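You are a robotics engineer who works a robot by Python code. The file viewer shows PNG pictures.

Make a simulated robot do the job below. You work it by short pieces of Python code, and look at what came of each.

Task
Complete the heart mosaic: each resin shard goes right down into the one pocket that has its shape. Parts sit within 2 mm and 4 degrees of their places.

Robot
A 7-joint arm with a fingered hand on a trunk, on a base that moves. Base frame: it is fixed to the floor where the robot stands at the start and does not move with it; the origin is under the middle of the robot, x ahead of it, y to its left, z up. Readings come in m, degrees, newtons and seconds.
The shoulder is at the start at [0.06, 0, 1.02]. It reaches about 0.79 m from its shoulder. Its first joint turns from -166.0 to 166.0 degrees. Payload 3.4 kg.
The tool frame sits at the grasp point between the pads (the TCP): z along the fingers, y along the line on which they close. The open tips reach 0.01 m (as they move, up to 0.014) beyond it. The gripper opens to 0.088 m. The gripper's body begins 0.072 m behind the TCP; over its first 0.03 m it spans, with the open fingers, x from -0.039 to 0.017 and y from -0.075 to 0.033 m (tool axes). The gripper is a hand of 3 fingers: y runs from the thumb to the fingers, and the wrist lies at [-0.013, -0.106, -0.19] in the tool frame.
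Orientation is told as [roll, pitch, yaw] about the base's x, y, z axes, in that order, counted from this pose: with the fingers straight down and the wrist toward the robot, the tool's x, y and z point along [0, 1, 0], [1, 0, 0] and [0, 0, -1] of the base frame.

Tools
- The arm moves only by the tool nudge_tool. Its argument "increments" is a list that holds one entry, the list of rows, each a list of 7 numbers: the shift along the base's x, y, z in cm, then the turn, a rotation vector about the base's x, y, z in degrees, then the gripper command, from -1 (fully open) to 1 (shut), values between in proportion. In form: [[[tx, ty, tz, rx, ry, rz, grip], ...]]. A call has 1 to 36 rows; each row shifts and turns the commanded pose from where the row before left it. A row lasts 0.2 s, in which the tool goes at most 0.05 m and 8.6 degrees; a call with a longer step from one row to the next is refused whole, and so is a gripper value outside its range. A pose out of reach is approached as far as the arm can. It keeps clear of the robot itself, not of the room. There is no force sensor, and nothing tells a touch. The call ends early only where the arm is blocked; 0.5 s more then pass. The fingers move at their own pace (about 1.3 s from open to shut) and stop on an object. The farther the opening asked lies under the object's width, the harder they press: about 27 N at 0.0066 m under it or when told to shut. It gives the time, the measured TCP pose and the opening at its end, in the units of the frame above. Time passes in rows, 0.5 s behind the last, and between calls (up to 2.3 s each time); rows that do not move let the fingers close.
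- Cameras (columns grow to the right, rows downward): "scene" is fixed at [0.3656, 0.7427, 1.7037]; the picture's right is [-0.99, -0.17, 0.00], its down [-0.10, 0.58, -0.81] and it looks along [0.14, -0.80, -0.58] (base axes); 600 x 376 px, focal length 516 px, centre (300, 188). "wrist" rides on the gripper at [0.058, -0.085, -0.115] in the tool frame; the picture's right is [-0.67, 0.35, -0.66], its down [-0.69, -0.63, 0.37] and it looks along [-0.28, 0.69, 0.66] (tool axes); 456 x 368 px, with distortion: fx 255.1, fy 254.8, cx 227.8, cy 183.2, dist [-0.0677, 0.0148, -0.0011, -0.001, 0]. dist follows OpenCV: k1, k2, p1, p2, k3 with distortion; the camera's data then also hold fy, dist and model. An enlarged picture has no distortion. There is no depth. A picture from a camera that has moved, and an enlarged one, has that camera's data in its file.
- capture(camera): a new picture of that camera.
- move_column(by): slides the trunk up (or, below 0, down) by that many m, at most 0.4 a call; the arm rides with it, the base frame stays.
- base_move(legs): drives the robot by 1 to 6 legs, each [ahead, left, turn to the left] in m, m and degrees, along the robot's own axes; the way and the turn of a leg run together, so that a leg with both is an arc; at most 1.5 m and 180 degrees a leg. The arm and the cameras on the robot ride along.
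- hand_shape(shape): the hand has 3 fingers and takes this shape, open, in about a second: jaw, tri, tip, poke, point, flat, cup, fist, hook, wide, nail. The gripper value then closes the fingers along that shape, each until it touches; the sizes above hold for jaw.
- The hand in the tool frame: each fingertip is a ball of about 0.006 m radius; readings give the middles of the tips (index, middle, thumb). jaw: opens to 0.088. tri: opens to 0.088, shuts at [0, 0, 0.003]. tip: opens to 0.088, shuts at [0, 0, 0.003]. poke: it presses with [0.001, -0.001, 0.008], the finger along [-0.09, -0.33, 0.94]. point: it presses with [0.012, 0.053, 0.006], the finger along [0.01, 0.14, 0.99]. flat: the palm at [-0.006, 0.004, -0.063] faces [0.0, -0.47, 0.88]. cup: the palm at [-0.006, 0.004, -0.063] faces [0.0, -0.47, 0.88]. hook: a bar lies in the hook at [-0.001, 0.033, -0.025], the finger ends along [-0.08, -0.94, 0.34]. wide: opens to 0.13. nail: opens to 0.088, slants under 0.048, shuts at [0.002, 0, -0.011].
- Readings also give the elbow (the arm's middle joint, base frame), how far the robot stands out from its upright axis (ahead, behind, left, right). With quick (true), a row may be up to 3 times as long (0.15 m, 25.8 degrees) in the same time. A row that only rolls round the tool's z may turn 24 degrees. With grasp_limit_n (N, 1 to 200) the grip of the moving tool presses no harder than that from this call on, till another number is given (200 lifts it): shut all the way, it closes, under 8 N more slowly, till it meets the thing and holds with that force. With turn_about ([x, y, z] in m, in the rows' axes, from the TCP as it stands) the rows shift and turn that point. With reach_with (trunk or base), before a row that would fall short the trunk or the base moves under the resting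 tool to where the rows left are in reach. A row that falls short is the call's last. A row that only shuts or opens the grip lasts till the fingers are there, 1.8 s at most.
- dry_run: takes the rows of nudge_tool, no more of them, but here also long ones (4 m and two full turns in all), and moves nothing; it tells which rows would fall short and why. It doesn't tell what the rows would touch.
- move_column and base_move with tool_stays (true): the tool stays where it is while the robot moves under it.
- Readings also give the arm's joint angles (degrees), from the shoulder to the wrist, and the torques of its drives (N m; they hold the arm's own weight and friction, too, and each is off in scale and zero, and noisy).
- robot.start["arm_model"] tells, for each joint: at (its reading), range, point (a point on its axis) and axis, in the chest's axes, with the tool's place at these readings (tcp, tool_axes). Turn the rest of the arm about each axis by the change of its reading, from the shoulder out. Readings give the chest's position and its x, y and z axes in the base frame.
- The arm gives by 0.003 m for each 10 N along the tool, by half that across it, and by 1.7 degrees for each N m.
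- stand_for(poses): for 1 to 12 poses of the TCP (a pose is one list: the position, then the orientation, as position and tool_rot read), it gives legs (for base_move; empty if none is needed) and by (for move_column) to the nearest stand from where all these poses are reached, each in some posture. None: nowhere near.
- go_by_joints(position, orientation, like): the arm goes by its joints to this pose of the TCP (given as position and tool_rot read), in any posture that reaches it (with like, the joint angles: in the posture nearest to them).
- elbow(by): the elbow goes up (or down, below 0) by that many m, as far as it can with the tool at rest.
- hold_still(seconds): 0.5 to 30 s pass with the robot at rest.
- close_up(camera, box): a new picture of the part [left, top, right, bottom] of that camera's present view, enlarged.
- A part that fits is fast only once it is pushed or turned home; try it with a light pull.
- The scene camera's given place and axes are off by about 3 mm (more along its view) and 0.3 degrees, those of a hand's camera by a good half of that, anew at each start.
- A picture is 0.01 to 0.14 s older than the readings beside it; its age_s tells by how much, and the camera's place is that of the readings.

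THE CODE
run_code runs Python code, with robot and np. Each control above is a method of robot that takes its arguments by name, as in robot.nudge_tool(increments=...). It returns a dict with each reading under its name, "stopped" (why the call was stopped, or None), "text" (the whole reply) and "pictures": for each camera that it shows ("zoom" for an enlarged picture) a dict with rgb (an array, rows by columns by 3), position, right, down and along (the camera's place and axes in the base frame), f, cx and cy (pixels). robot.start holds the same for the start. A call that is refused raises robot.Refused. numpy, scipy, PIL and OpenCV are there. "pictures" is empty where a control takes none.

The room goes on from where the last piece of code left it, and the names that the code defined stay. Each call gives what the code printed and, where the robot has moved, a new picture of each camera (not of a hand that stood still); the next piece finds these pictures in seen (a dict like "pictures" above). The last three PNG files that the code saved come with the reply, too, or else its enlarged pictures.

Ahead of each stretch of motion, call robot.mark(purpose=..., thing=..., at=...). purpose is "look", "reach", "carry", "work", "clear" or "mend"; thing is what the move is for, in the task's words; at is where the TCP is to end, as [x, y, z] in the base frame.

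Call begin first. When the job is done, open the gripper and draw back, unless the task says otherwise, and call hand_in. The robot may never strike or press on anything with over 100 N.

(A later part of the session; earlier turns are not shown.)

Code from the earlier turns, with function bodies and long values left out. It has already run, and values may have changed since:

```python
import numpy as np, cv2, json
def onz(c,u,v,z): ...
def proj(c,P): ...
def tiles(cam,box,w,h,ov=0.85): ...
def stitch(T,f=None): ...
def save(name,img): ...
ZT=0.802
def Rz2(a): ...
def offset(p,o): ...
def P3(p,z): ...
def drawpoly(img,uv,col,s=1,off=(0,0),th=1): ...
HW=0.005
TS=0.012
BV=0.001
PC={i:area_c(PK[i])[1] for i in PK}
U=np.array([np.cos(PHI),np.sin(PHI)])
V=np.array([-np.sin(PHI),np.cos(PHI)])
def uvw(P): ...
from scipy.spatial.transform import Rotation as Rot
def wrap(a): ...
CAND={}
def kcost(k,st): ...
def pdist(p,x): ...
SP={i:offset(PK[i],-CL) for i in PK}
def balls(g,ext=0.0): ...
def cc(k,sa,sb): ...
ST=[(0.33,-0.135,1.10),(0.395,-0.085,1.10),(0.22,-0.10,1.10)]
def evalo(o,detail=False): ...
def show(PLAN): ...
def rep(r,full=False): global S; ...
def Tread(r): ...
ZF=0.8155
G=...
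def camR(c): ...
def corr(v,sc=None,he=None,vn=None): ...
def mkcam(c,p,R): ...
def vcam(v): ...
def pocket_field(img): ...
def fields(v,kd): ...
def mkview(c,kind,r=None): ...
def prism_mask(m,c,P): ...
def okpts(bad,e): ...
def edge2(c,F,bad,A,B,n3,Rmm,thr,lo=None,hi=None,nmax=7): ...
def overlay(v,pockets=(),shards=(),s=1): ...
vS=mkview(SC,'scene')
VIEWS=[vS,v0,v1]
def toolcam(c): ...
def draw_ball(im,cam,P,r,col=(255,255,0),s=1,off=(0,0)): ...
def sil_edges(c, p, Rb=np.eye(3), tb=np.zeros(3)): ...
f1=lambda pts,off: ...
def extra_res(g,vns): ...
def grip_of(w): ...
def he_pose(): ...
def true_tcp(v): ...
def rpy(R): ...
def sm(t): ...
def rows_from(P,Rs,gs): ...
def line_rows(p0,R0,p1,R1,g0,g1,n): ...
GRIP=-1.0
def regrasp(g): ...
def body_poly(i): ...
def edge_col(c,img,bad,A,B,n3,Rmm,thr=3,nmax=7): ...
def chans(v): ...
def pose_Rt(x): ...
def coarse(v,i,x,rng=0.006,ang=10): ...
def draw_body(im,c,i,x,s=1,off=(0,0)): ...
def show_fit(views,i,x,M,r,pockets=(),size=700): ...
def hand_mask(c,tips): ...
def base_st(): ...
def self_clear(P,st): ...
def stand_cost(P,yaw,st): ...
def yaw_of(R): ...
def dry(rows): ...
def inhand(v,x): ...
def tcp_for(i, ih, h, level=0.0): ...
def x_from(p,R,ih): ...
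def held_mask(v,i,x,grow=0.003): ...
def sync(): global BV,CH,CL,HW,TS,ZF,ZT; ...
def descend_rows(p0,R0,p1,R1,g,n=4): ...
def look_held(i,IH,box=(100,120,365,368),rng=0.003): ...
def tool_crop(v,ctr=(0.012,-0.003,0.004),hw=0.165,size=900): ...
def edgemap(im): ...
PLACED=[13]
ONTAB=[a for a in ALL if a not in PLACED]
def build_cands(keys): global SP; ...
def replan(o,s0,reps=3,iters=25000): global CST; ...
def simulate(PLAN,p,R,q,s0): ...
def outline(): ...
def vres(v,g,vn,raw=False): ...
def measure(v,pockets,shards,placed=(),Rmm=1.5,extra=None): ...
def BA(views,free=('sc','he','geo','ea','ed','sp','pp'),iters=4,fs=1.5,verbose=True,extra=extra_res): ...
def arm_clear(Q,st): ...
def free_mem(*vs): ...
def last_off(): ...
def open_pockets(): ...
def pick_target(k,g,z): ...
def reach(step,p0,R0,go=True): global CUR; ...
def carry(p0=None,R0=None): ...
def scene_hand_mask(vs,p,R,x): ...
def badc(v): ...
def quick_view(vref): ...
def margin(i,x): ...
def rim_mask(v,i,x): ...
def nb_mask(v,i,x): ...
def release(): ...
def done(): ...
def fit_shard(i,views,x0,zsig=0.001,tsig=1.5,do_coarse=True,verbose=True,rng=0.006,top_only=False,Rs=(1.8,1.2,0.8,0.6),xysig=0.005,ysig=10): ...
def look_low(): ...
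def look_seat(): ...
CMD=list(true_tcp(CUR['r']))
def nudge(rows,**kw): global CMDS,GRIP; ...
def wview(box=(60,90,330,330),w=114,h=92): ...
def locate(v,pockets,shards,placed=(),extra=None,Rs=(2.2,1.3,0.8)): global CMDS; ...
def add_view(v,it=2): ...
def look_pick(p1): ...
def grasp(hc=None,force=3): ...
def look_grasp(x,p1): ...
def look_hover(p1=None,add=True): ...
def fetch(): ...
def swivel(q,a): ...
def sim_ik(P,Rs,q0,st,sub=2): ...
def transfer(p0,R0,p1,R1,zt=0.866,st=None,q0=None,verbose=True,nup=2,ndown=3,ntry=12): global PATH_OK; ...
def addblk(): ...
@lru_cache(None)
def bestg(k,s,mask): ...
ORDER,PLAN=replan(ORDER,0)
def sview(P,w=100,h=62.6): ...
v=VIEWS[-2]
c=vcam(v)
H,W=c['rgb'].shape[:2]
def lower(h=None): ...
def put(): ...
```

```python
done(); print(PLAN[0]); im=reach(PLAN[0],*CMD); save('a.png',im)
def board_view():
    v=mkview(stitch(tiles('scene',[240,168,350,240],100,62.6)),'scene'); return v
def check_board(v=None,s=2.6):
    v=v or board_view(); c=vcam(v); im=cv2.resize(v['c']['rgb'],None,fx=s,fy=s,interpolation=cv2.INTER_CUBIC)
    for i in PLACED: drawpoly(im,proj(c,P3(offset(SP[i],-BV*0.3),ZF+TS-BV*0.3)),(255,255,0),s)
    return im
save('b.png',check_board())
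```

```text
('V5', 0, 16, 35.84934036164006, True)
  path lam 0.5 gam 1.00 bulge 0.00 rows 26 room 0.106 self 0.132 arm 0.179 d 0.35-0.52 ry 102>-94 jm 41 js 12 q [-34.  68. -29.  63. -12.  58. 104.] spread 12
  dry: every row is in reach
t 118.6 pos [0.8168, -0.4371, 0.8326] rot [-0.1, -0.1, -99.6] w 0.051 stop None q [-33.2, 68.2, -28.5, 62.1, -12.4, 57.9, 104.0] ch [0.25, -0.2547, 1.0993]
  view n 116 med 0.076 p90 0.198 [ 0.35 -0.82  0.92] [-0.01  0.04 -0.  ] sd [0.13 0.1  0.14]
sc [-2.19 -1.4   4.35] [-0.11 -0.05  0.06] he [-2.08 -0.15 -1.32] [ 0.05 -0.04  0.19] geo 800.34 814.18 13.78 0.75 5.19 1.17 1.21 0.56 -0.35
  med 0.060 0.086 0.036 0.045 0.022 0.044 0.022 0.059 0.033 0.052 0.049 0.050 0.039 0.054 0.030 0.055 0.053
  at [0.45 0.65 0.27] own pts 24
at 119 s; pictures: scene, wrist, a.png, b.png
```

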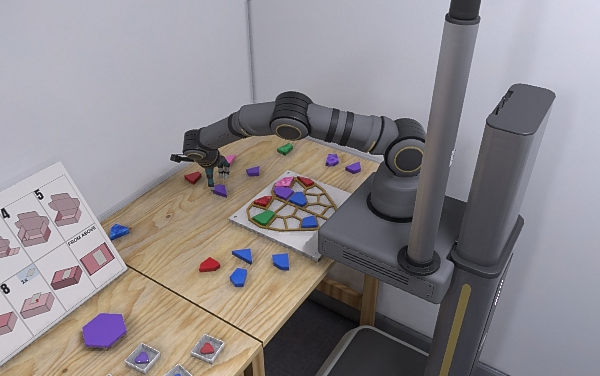

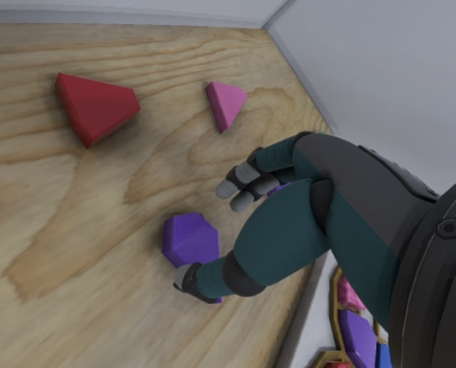

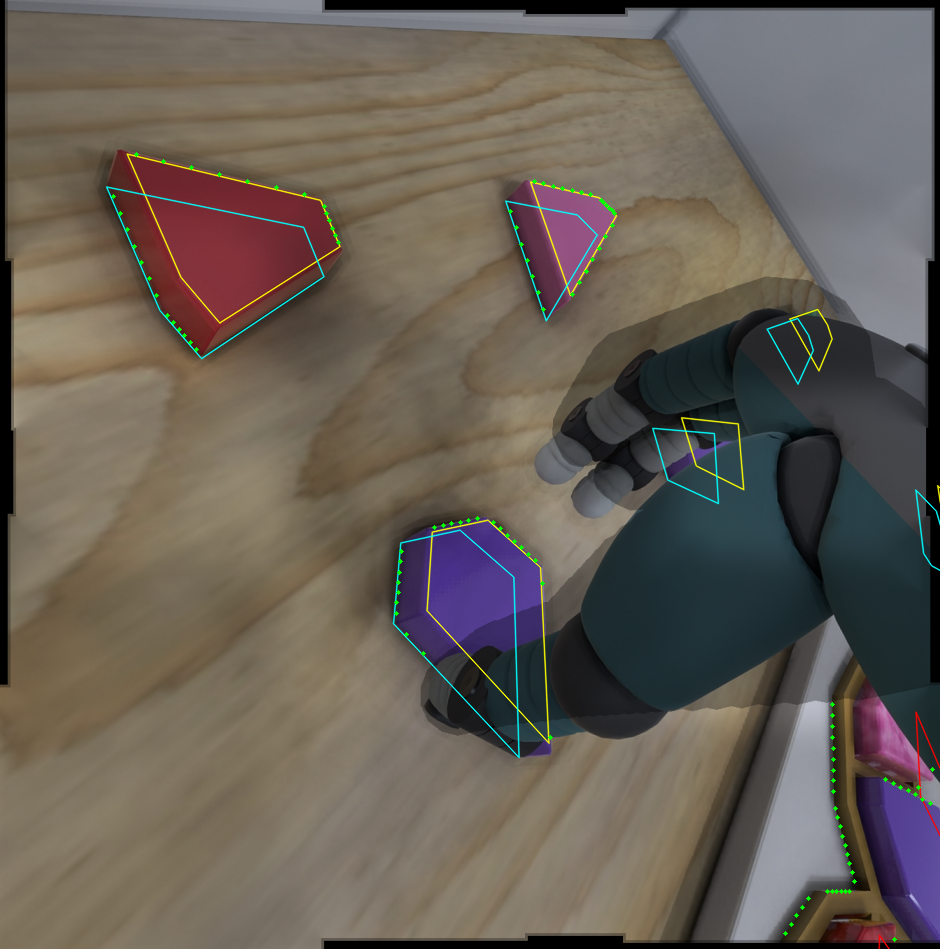

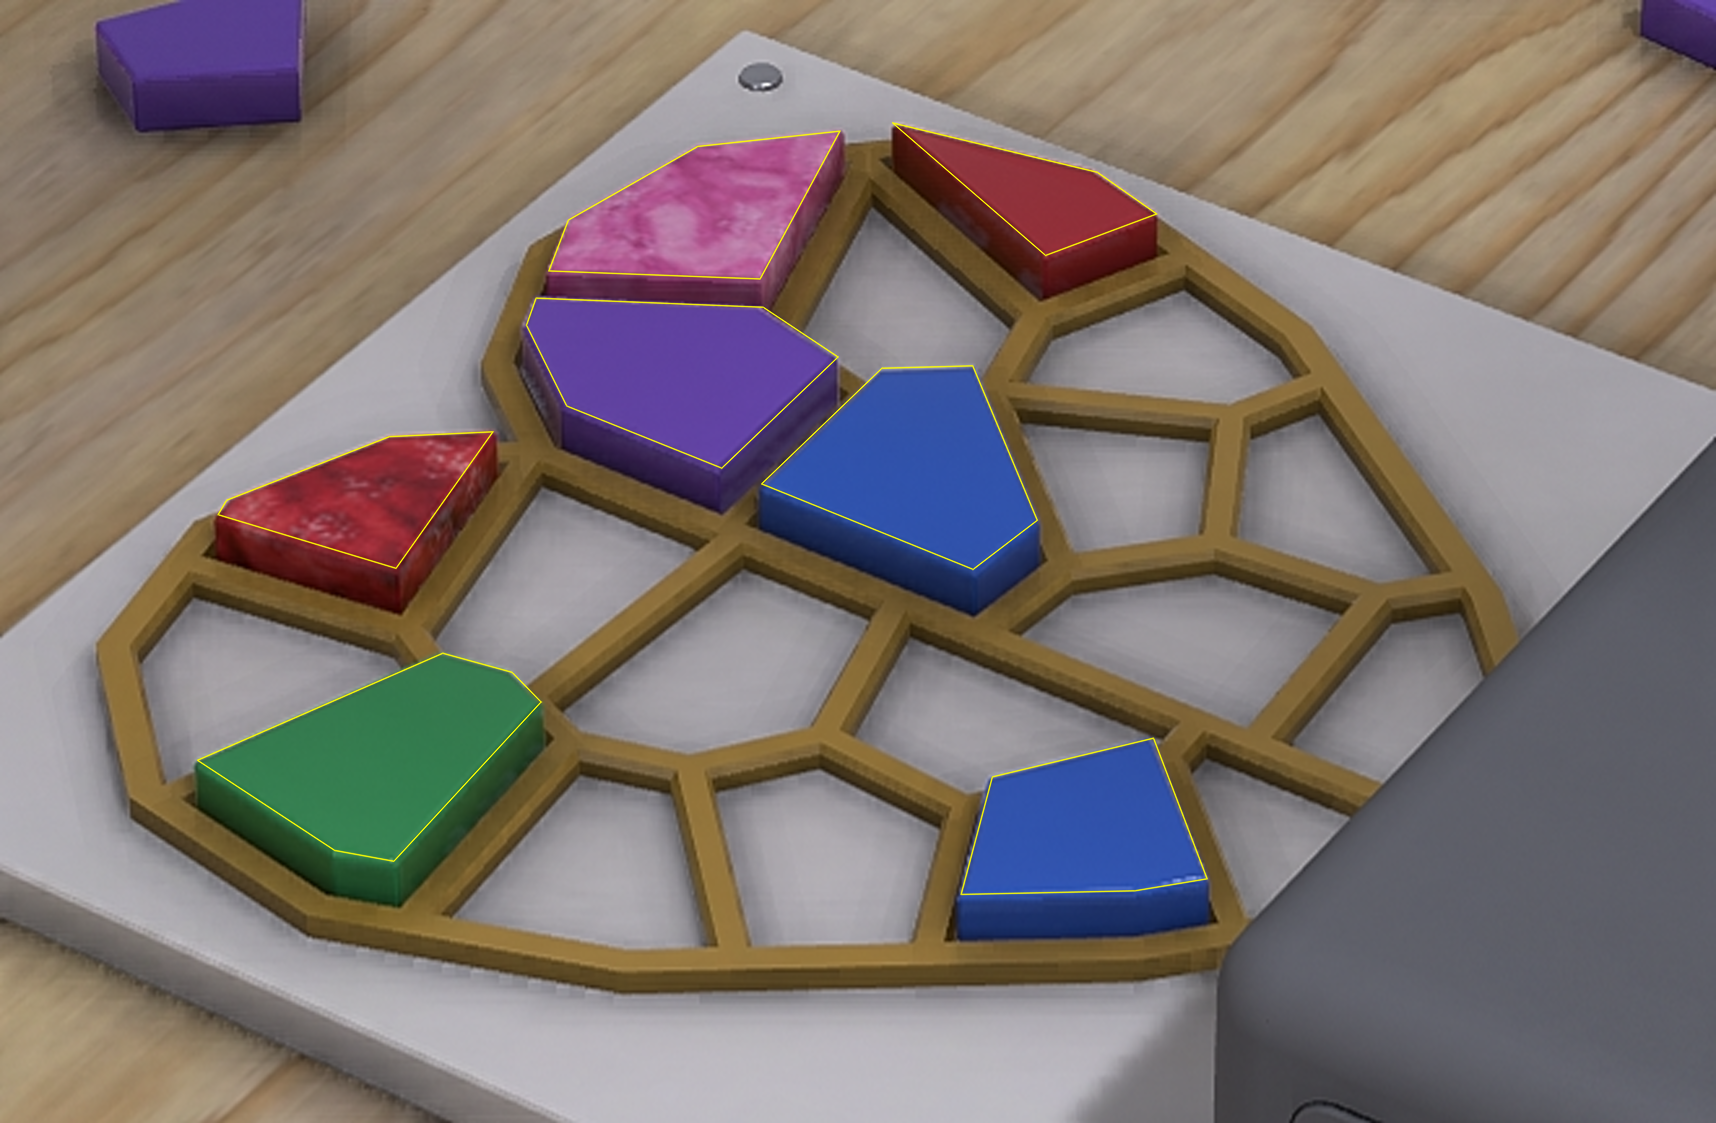

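```python
def add_scene():
    v=board_view(); measure(v,open_pockets(),[],PLACED,1.0); VIEWS.append(v); BA(VIEWS,iters=2,verbose=False); free_mem(v); return v
bv=add_scene(); CMD[:]=true_tcp(CUR['v'])
for i in PLACED: print(i,((G['pp'][i][:2]-PC[i])*1e3).round(2),np.degrees(G['pp'][i][2]).round(2),end=' | ')
print()
a=grasp(hc=0.0117); save('a.png',a)
if CUR['ok']: save('b.png',carry())
```

```text
13 [-0.31 -0.21] 0.76 | 2 [-0.07 -0.45] 0.28 | 10 [-0.41 -0.22] -0.06 | 0 [-0.15 -0.41] 0.12 | 5 [-0.67  0.27] 0.19 | 18 [-0.06 -0.08] 0.18 | 4 [ 0.13 -0.43] -0.69 | 
  shard fit n [42] med 0.03 out 0 d [-0.01  0.01  0.01] tilt [-0. -0.] dyaw 0.20 sd [0.11 0.14 0.2 ] [0.06 0.06 0.25] up [0.3 0.3 0.2 0.2 0.3]
t 121.4 pos [0.8166, -0.438, 0.8148] rot [0.1, -0.2, -99.0] w 0.0311 stop None q [-33.0, 70.4, -28.3, 61.7, -12.4, 56.2, 104.7] ch [0.2499, -0.2547, 1.0993]
  tips [[0.0063, 0.0202, 0.0033], [-0.0081, 0.021, 0.0042], [-0.0007, -0.0227, 0.002]] wd 0.0346
  view n 51 med 0.053 p90 0.280 [-0.39  0.23 -0.05] [ 0.03 -0.04  0.05] sd [0.22 0.12 0.22]
  shard fit n [41] med 0.03 out 0 d [-0.2  -0.63  0.11] tilt [0.08 0.08] dyaw -0.01 sd [0.11 0.14 0.18] [0.25 0.27 0.26] up [0.3 0.3 0.3 0.3 0.3 0.3]
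  tcp err [-0.55  0.34  0.06] in hand [-4.49 -6.97 14.63]
  path lam 0.5 gam 1.00 bulge 0.00 rows 25 room 0.108 self 0.116 arm 0.164 d 0.34-0.52 ry -93>102 jm 35 js 16 q [  11.   36.  -18.  118. -119.  -56.   30.] spread 28
  dry: every row is in reach
t 126.7 pos [0.5827, -0.4626, 0.8441] rot [0.4, 0.3, 51.0] w 0.0305 stop None q [17.0, 36.0, -11.4, 117.1, -122.9, -53.7, 33.1] ch [0.2501, -0.2558, 1.1004]
  view n 367 med 0.079 p90 0.294 [ 0.23  0.68 -0.26] [-0.08 -0.05 -0.01] sd [0.04 0.05 0.05]
sc [-2.31 -1.33  4.47] [-0.1  -0.04  0.06] he [-2.06 -0.13 -1.29] [ 0.05 -0.03  0.18] geo 800.33 814.22 13.83 0.74 5.13 1.14 1.25 0.50 -0.37
  med 0.060 0.089 0.043 0.047 0.019 0.052 0.019 0.063 0.031 0.057 0.046 0.048 0.038 0.061 0.033 0.050 0.057 0.055 0.048
  shard fit n [42, 21] med 0.17 out 12 d [ 0.22 -1.13 -0.76] tilt [0.08 1.66] dyaw -0.64 sd [0.11 0.07 0.11] [0.28 0.41 0.28] up [ 0.3  0.2  0.1  0.   0.1 -0.2  0.5  0.4  0.5]
  shard rel pocket [ 0.59 -0.81 14.64] [ 0.08  1.66 -0.75] in hand [-5.38 -7.71 15.4 ] tips [[0.0055, 0.0199, 0.0028], [-0.0081, 0.021, 0.0042], [-0.0007, -0.0227, 0.002]]
at 127 s; pictures: scene, wrist, a.png, b.png
```

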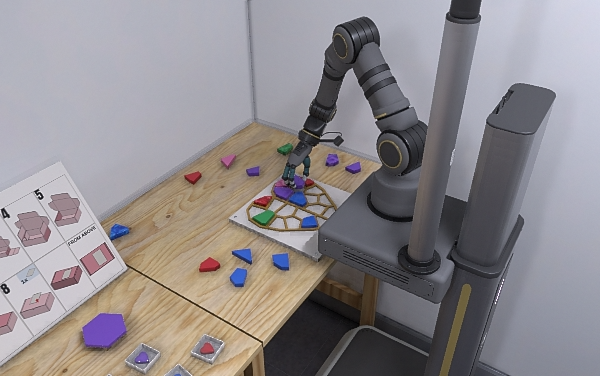

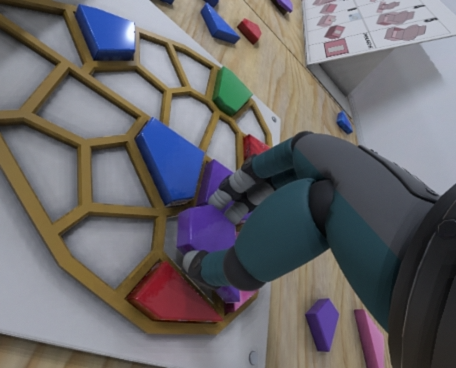

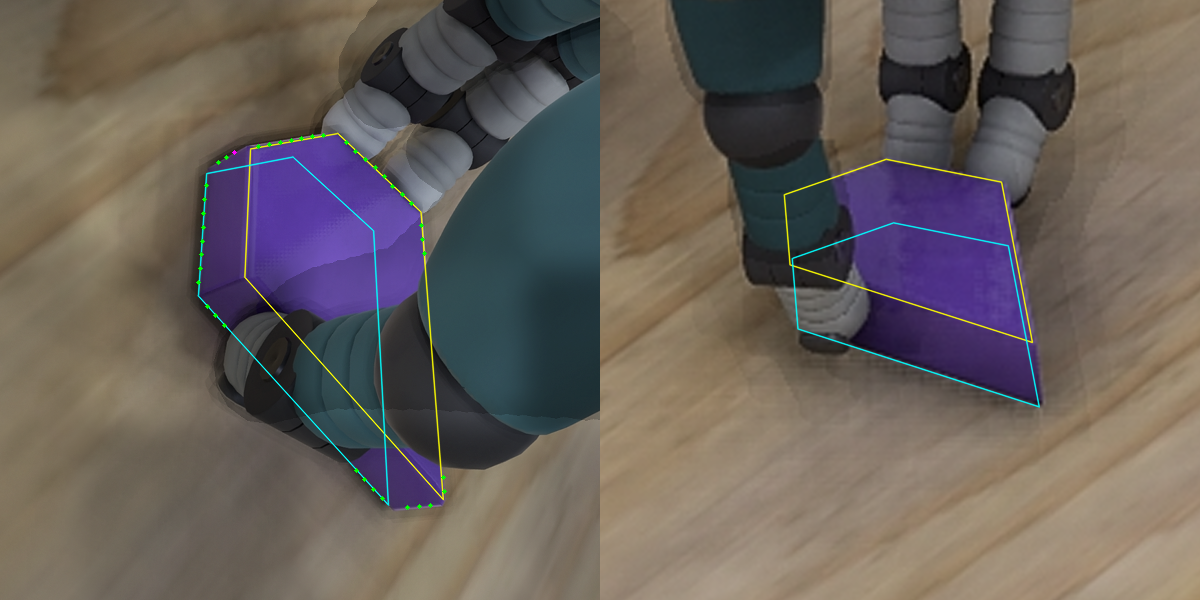

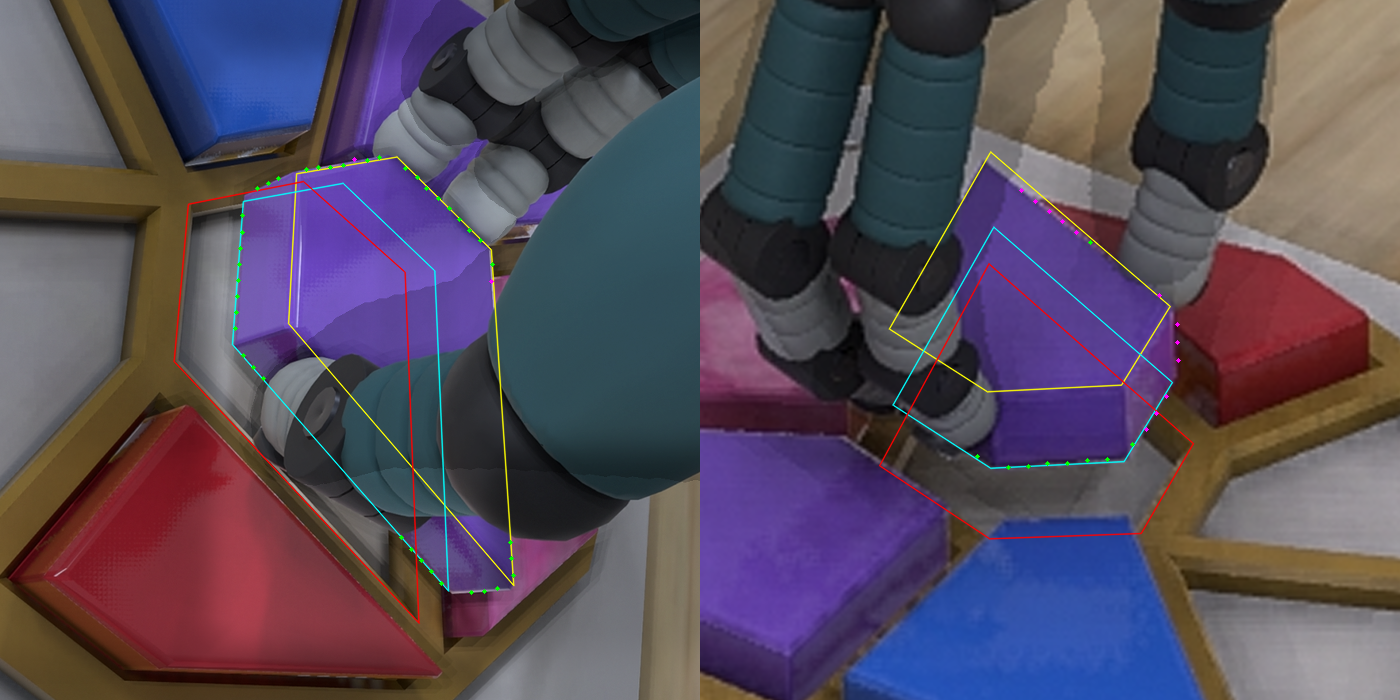

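```python
i=CUR['i']; v,vs=CUR['h'],CUR['hs']; x=CUR['x']
for it in range(2): x,sd,M,r=fit_shard(i,[v,vs],x,zsig=0.002,tsig=4,do_coarse=False,xysig=0.002,ysig=3)
print(((x[:3]-np.r_[PC[i],ZF])*1e3).round(2),np.degrees(x[3:]).round(2)); ih=inhand(v,x); print(ih[0]*1e3, 'tilt in tool',np.degrees(true_tcp(v)[1].T@np.r_[x[3:5],0]).round(2))
E=[edgemap(tool_crop(v_,ctr=(0.0,-0.012,0.0),hw=0.25,size=700)[0]) for v_ in(CUR['w'],v)]
save('a.png',show_fit([v,vs],i,x,M,r,[i],size=800)); save('b.png',np.dstack([E[0],E[1],E[1]]))
```

```text
shard fit n [41, 21] med 0.08 out 10 d [-0.06  0.12 -0.12] tilt [0.48 3.64] dyaw 0.86 sd [0.1  0.06 0.09] [0.24 0.46 0.25] up [0.3 0.3 0.3 0.4 0.4 0.2 0.5 0.6 0.7]
  shard fit n [41, 21] med 0.08 out 10 d [-0.01  0.    0.  ] tilt [0.48 3.7 ] dyaw 0.03 sd [0.1  0.06 0.09] [0.24 0.46 0.25] up [0.3 0.3 0.3 0.4 0.4 0.2 0.5 0.6 0.7]
[ 0.52 -0.69 14.53] [0.48 3.7  0.13]
[-5.25003876 -7.65322237 15.5129846 ] tilt in tool [ 1.95  3.18 -0.  ]
at 127 s; pictures: a.png, b.png
```

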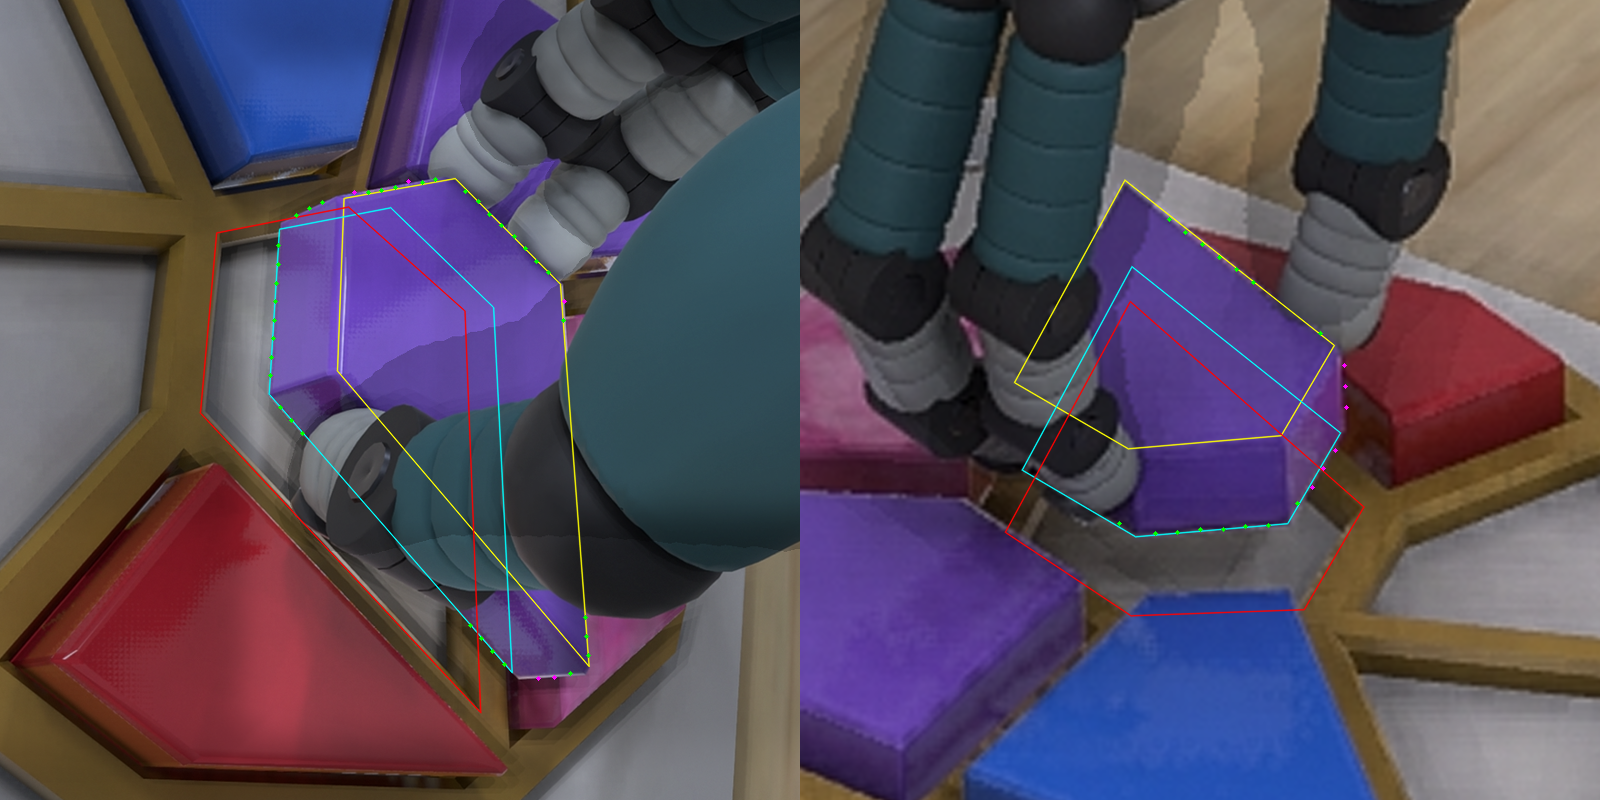

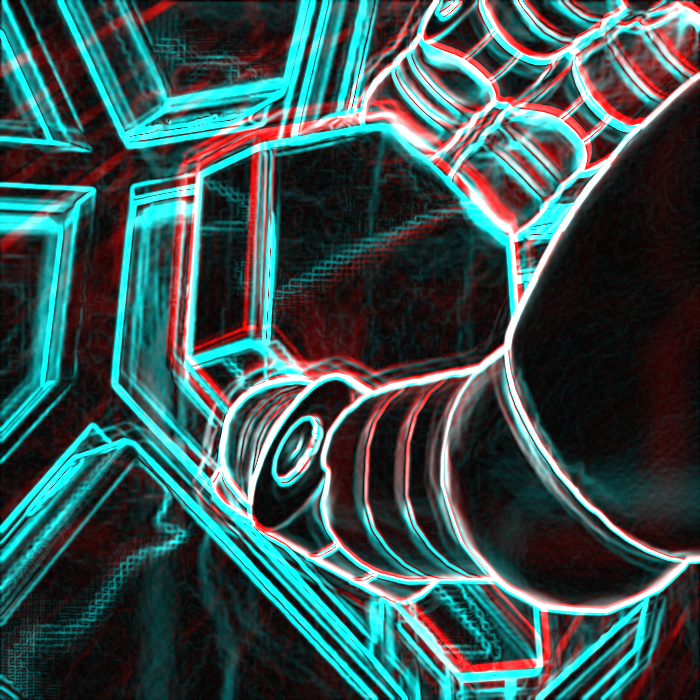

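```python
CUR['ih']=ih
def look_low():
    i=CUR['i']; v=wview(box=(60,60,365,368),w=76,h=61.3); ex=held_mask(v,i,x_from(*true_tcp(v),CUR['ih']))
    locate(v,open_pockets(),ONTAB,PLACED,extra=ex); xh=x_from(*true_tcp(v),CUR['ih']); vs=sview(xh[:3]); vs['bad']|=scene_hand_mask(vs,*true_tcp(v),xh)
    low=xh[2]-ZF<0.0065
    vs['bad']|=nb_mask(vs,i,xh); v['bad']=v['bad']|nb_mask(v,i,xh)
    x,sd,M,r=fit_shard(i,[v,vs],xh,zsig=0.0005,tsig=0.6 if low else 1.5,do_coarse=False,top_only=low,xysig=0.0007,ysig=2,Rs=(1.2,0.8,0.6)); CUR['ih']=inhand(v,x); CUR['h']=v; CUR['x']=x; CUR['hs']=vs
    CUR['mg']=margin(i,x); print('  shard rel pocket',((x[:3]-np.r_[PC[i],ZF])*1e3).round(2),np.degrees(wrap(x[3:])).round(2),'margin %.2f'%(CUR['mg']*1e3),'tips',S['fingertips'])
    CUR['ok']=np.median(np.abs(r))<0.2 and len(r)>=10
    im=show_fit([v,vs],i,x,M,r,[i],size=700); free_mem(v); return im
save('a.png',lower(h=0.0085))
```

```text
lower to 8.5
t 127.9 pos [0.5802, -0.4605, 0.8375] rot [-1.6, -0.6, 51.1] w 0.0305 stop None q [18.4, 36.3, -10.5, 118.6, -120.3, -52.5, 28.6] ch [0.2501, -0.2558, 1.1004]
  view n 302 med 0.046 p90 0.195 [-0.52  0.31  0.25] [-0.03  0.07 -0.04] sd [0.04 0.06 0.05]
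  shard fit n [42, 18] med 0.12 out 2 d [-0.47 -0.08  0.58] tilt [-0.53  1.79] dyaw -0.60 sd [0.1  0.06 0.09] [0.24 0.44 0.25] up [ 0.1  0.  -0.   0.1  0.2  0.2  0.   0.3  0.4]
  shard rel pocket [-1.06  0.18  9.26] [-0.53  1.79 -0.47] margin -0.34 tips [[0.0055, 0.0199, 0.0028], [-0.0081, 0.021, 0.0042], [-0.0007, -0.0227, 0.002]]
at 128 s; pictures: scene, wrist, a.png
```

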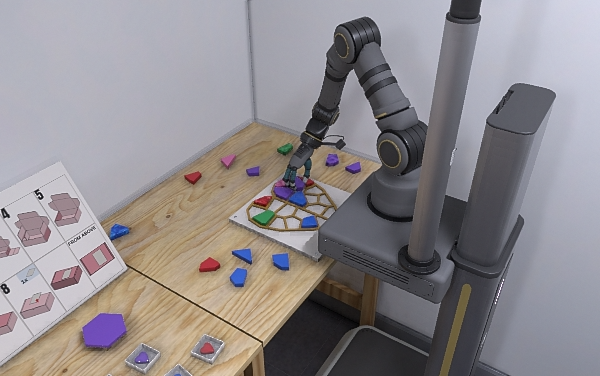

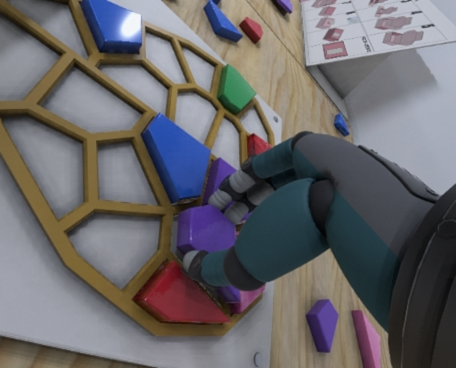

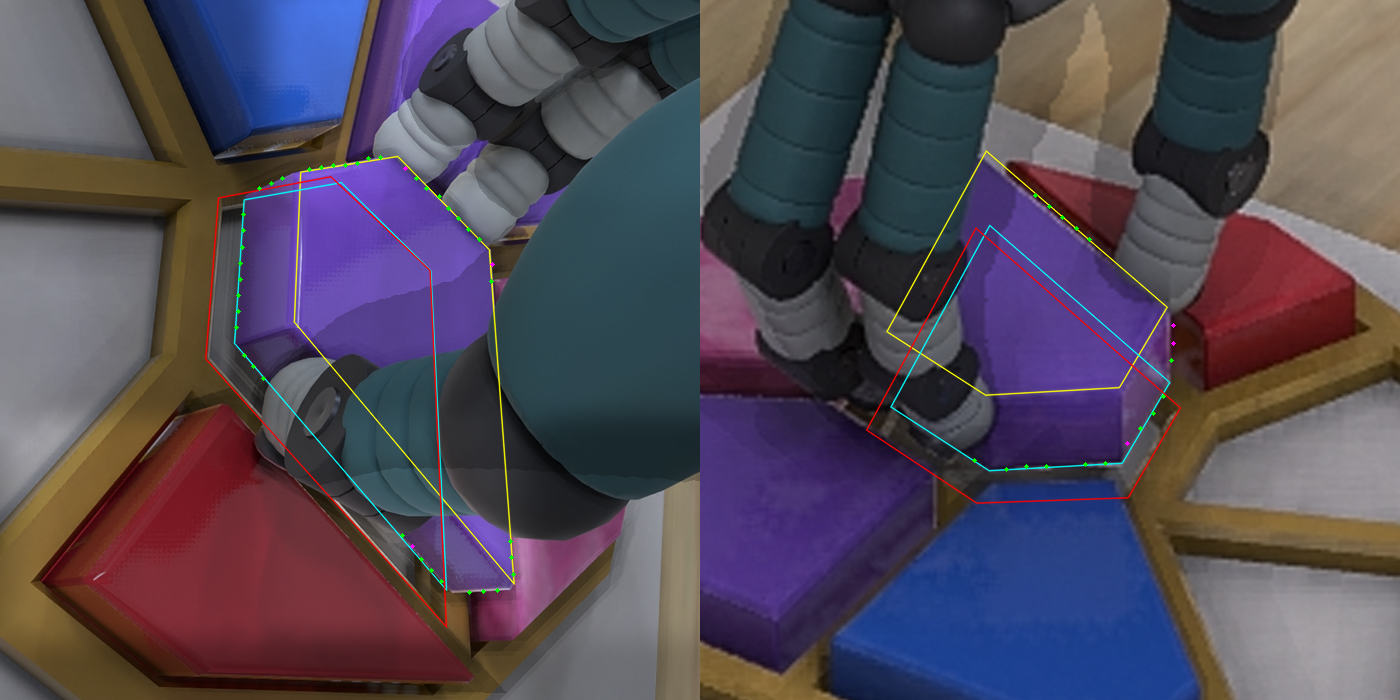

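```python
def trim(dz=0.0,gain=1.0):
    x=CUR['x']; i=CUR['i']; p0,R0=true_tcp(CUR['h']); Rz=Rot.from_rotvec([0,0,-wrap(x[5])*gain]).as_matrix()
    p1=x[:3]+np.r_[(PC[i]-x[:2])*gain,dz]+Rz@(p0-x[:3]); robot.mark(purpose='carry',thing=CUR['name'],at=[float(a) for a in p1])
    nudge(line_rows(p0,R0,p1,Rz@R0,1,1,2)); return look_low()
save('a.png',trim(-0.0008,0.85))
```

```text
t 128.5 pos [0.5822, -0.4608, 0.8365] rot [-1.6, -0.4, 51.5] w 0.0305 stop None q [18.4, 36.7, -10.5, 118.1, -120.5, -52.6, 28.6] ch [0.2501, -0.2558, 1.1004]
  view n 310 med 0.051 p90 0.207 [-0.56  0.22 -0.55] [ 0.03 -0.02 -0.38] sd [0.04 0.06 0.05]
  shard fit n [42, 13] med 0.09 out 2 d [ 0.06  0.07 -0.04] tilt [-0.71  2.05] dyaw -0.10 sd [0.12 0.06 0.12] [0.29 0.52 0.3 ] up [ 0.   0.  -0.   0.1  0.2  0.2 -0.   0.4  0.4]
  shard rel pocket [-0.18 -0.27  8.02] [-0.71  2.05 -0.55] margin 0.08 tips [[0.0055, 0.0199, 0.0028], [-0.0081, 0.021, 0.0042], [-0.0007, -0.0227, 0.002]]
at 129 s; pictures: scene, wrist, a.png
```

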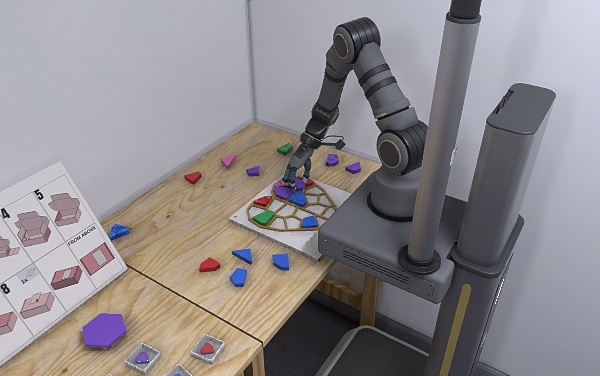

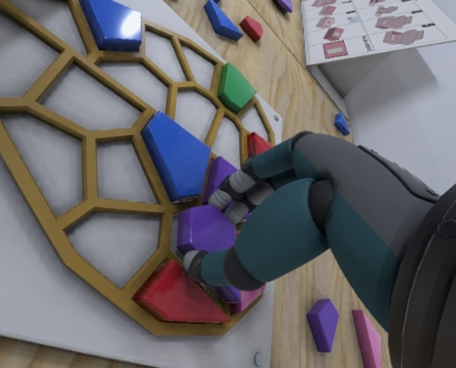

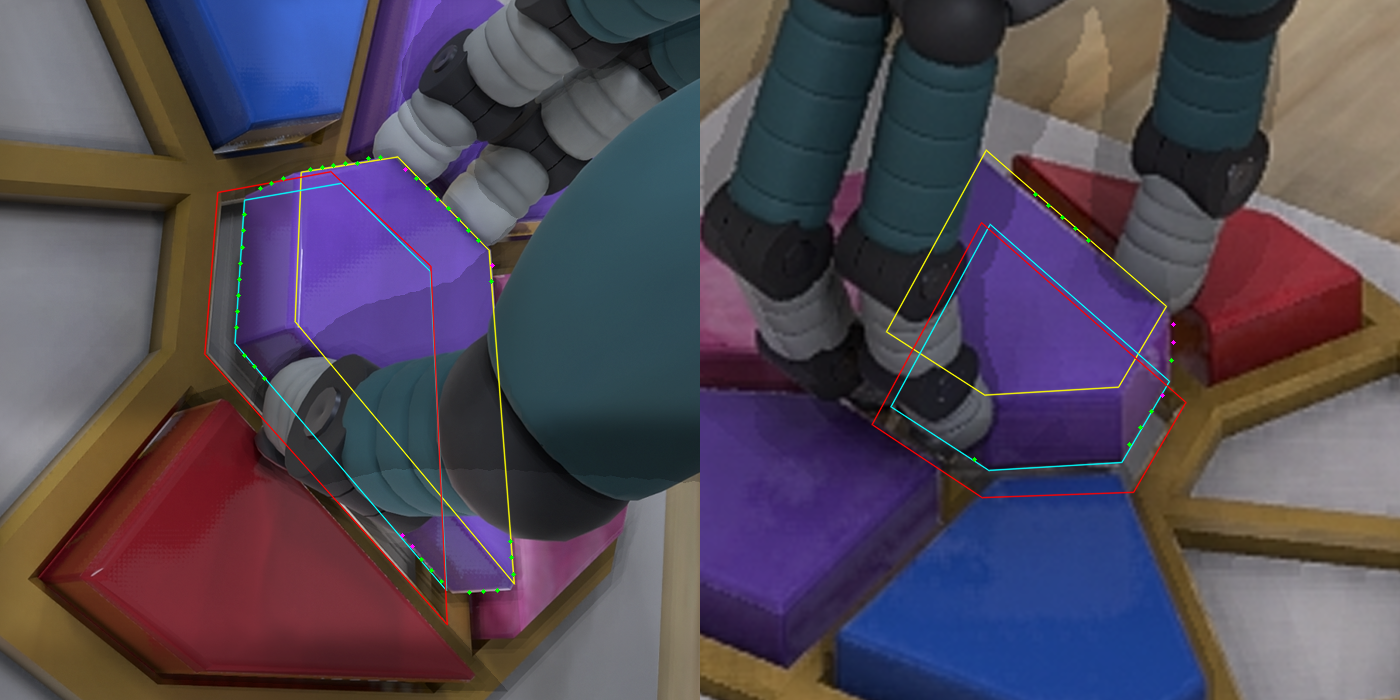

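```python
save('c.png',release())
```

```text
t 130.4 pos [0.5849, -0.4577, 0.8387] rot [-1.6, -0.7, 51.6] w 0.0467 stop None q [18.1, 36.5, -10.4, 118.2, -120.5, -52.6, 28.9] ch [0.2498, -0.255, 1.1014]
  view n 302 med 0.059 p90 0.267 [2.04 2.42 0.7 ] [-0.03  0.03 -0.07] sd [0.05 0.06 0.05]
  shard fit n [26, 13] med 0.07 out 4 d [-0.34  0.29  0.66] tilt [-0.28 -0.1 ] dyaw -0.42 sd [0.1  0.05 0.1 ] [0.27 0.42 0.28] up [-0.1  0.5 -0.3]
  seat [-0.34  0.29  0.66] [-0.28 -0.1  -0.42] margin 0.32 False
at 130 s; pictures: scene, wrist, c.png
```

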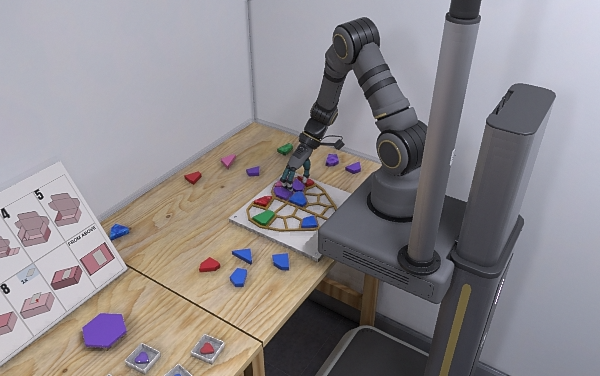

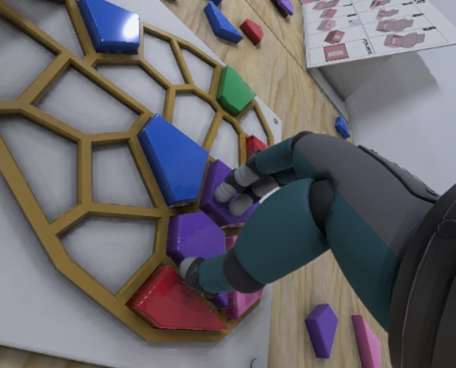

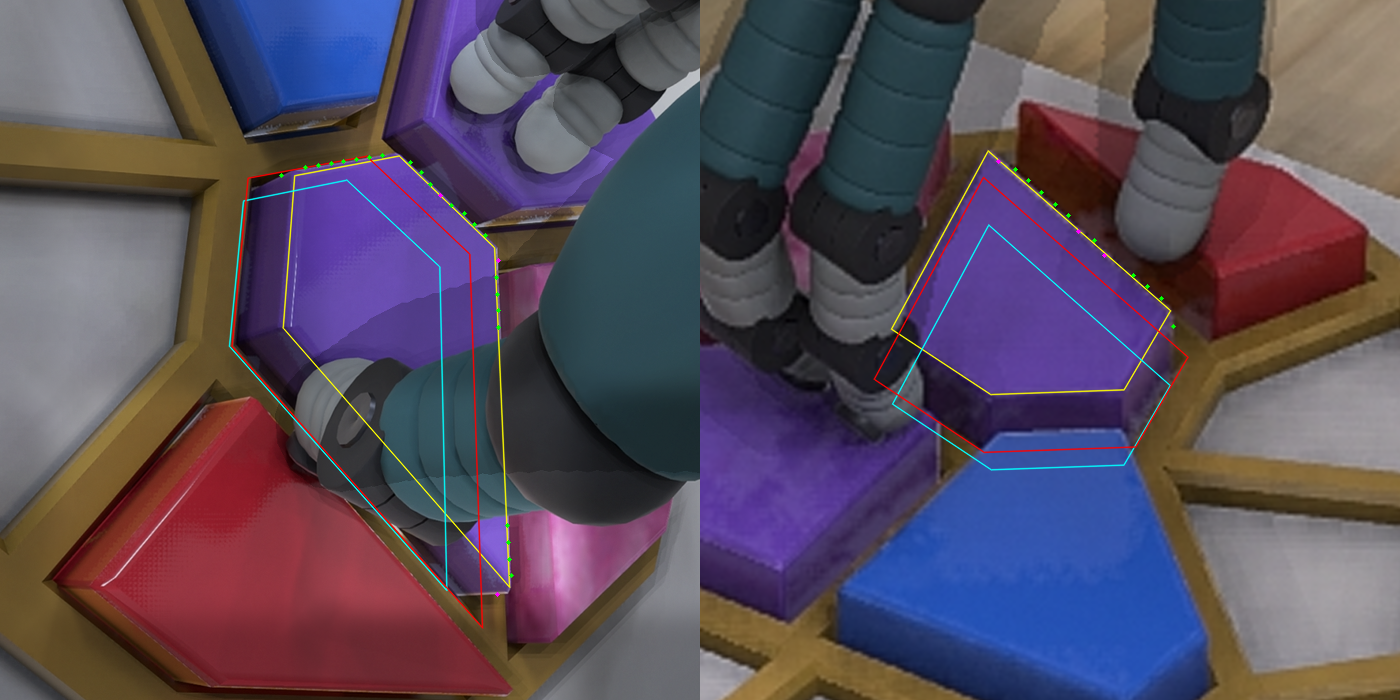

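```python
print(S['fingertips'])
robot.mark(purpose='clear',thing=CUR['name'],at=[float(a) for a in CMD[0]+[0,0,0.03]])
nudge([[0,0,0,0,0,0,grip_of(0.035)]]); print(S['fingertips']); CMDS=0.002
save('c.png',look_seat()); print(CMD[0])
```

```text
[[0.0048, 0.0287, 0.0034], [-0.0093, 0.0291, 0.0033], [0.0, -0.0274, 0.0037]]
t 131.6 pos [0.5818, -0.461, 0.8375] rot [-1.7, -0.7, 51.5] w 0.0347 stop None q [18.4, 36.7, -10.5, 118.0, -120.6, -52.9, 28.6] ch [0.2513, -0.2552, 1.1011]
[[0.0048, 0.0222, 0.0026], [-0.0088, 0.0243, 0.0044], [-0.0007, -0.0233, 0.0023]]
  view n 300 med 0.054 p90 0.226 [-0.44 -0.51 -0.08] [-0.11 -0.06 -0.13] sd [0.05 0.06 0.05]
  shard fit n [26, 13] med 0.12 out 3 d [-0.27  0.22  0.58] tilt [-0.56 -0.07] dyaw -0.57 sd [0.1  0.06 0.1 ] [0.28 0.43 0.29] up [-0.1  0.5 -0.2]
  seat [-0.27  0.22  0.58] [-0.56 -0.07 -0.57] margin 0.35 False
[ 0.58177345 -0.46144011  0.83784452]
at 132 s; pictures: scene, wrist, c.png
```

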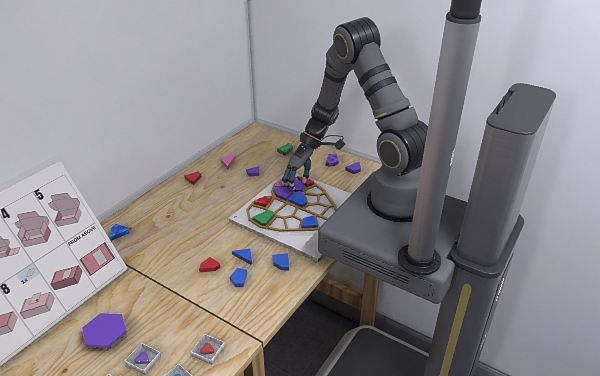

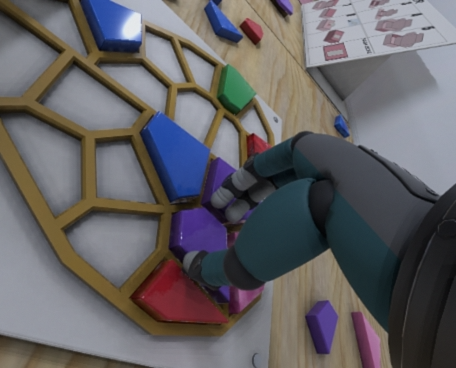

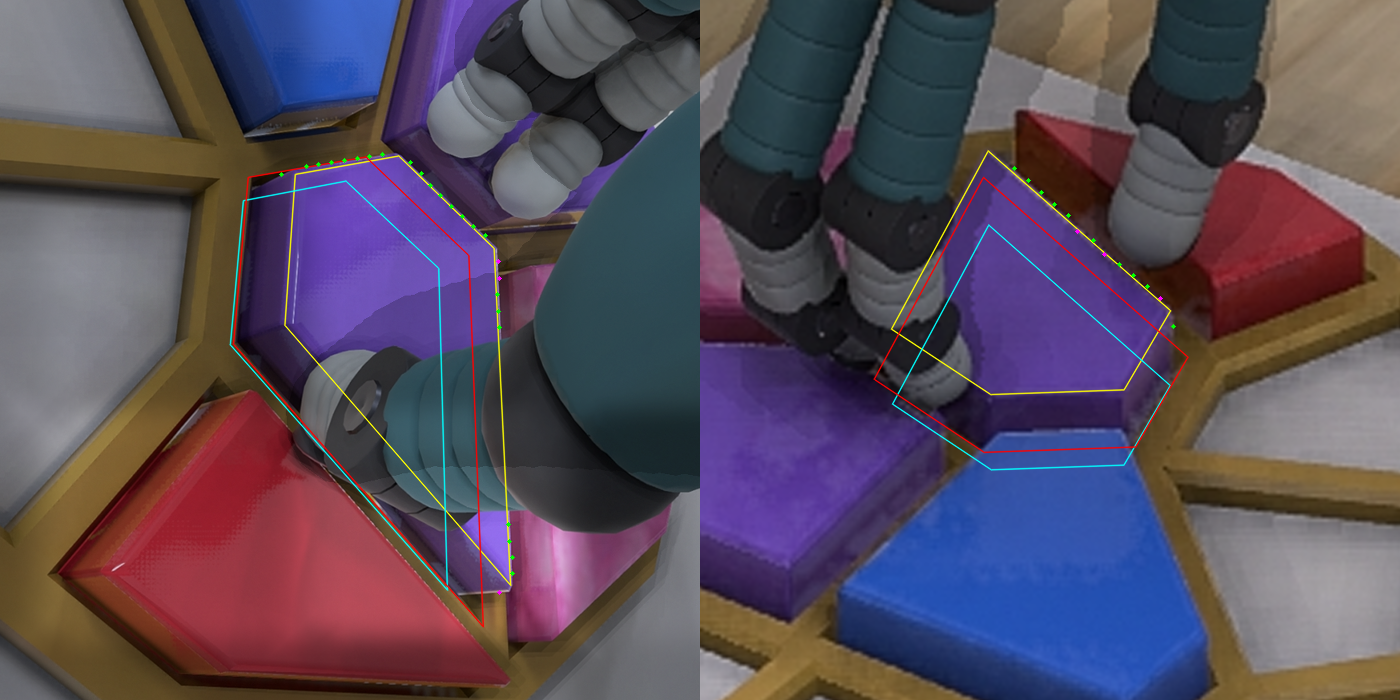

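```python
done()
def drive_to(st):
    global CMDS
    ch=np.array(S['chest position'][:2]); ax=np.array(S['chest axes']); hd=np.arctan2(ax[1][0],ax[0][0]) if abs(ax[1][0]+0.4)<0.05 else np.arctan2(ax[0][1],ax[0][0])
    dw=st[0]*U+st[1]*V-ch; d=Rz2(-hd)@dw; print('  drive',d.round(3),np.degrees(hd).round(1))
    p_=np.array(S['position']); r_=S['tool_rot'][2]; rep(robot.base_move(legs=[[float(d[0]),float(d[1]),0.0]])); assert S['stopped'] is None
    CMD[0]=CMD[0]+np.array(S['position'])-p_; CMD[1]=Rot.from_euler('z',S['tool_rot'][2]-r_,degrees=True).as_matrix()@CMD[1]; CMDS=0.002
step=PLAN[0]; print(step); k,s,j,c,blk=step; g=CAND[k]['g'][j]; p1,R1,wd=pick_target(k,g,ZT+TS+0.019)
st0=base_st(); dw=(ST[1][0]-st0[0])*U+(ST[1][1]-st0[1])*V; pp=np.r_[p1[:2]-dw-0.012*U,0.872]
P,Rs=transfer(*CMD,pp,R1,zt=0.872); rows=rows_from(P,Rs,[GRIP]*3+[grip_of(wd+0.017)]*len(P))
assert dry(rows) and PATH_OK
robot.mark(purpose='reach',thing='red shard',at=[float(p1[0]),float(p1[1]),0.814]); nudge(rows); save('b.png',check_board()); bv=add_scene()
for i in PLACED: print(i,((G['pp'][i][:2]-PC[i])*1e3).round(2),np.degrees(G['pp'][i][2]).round(2),end=' | ')
```

```text
('R1', 1, 3, 31.08879555803853, False)
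  path lam 0.0 gam 1.00 bulge 0.00 rows 10 room 0.108 self 0.116 arm 0.164 d 0.35-0.54 ry 103>79 jm 32 js 13 q [   4.   65.  -11.   55. -127.  -64.   76.] spread 11
  dry: every row is in reach
t 134.2 pos [0.8256, -0.4852, 0.8706] rot [0.2, 0.1, 46.5] w 0.0628 stop None q [3.2, 66.6, -12.8, 51.8, -125.7, -65.3, 77.1] ch [0.2506, -0.2549, 1.101]
13 [-0.37 -0.25] 0.81 | 2 [-0.02 -0.4 ] 0.22 | 10 [-0.49 -0.26] -0.01 | 0 [-0.14 -0.36] 0.15 | 5 [-0.67  0.27] 0.13 | 18 [-0.16 -0.11] 0.23 | 4 [ 0.17 -0.42] -0.72 | 1 [ 0.48 -1.31] -0.4 |
at 134 s; pictures: scene, wrist, b.png
```

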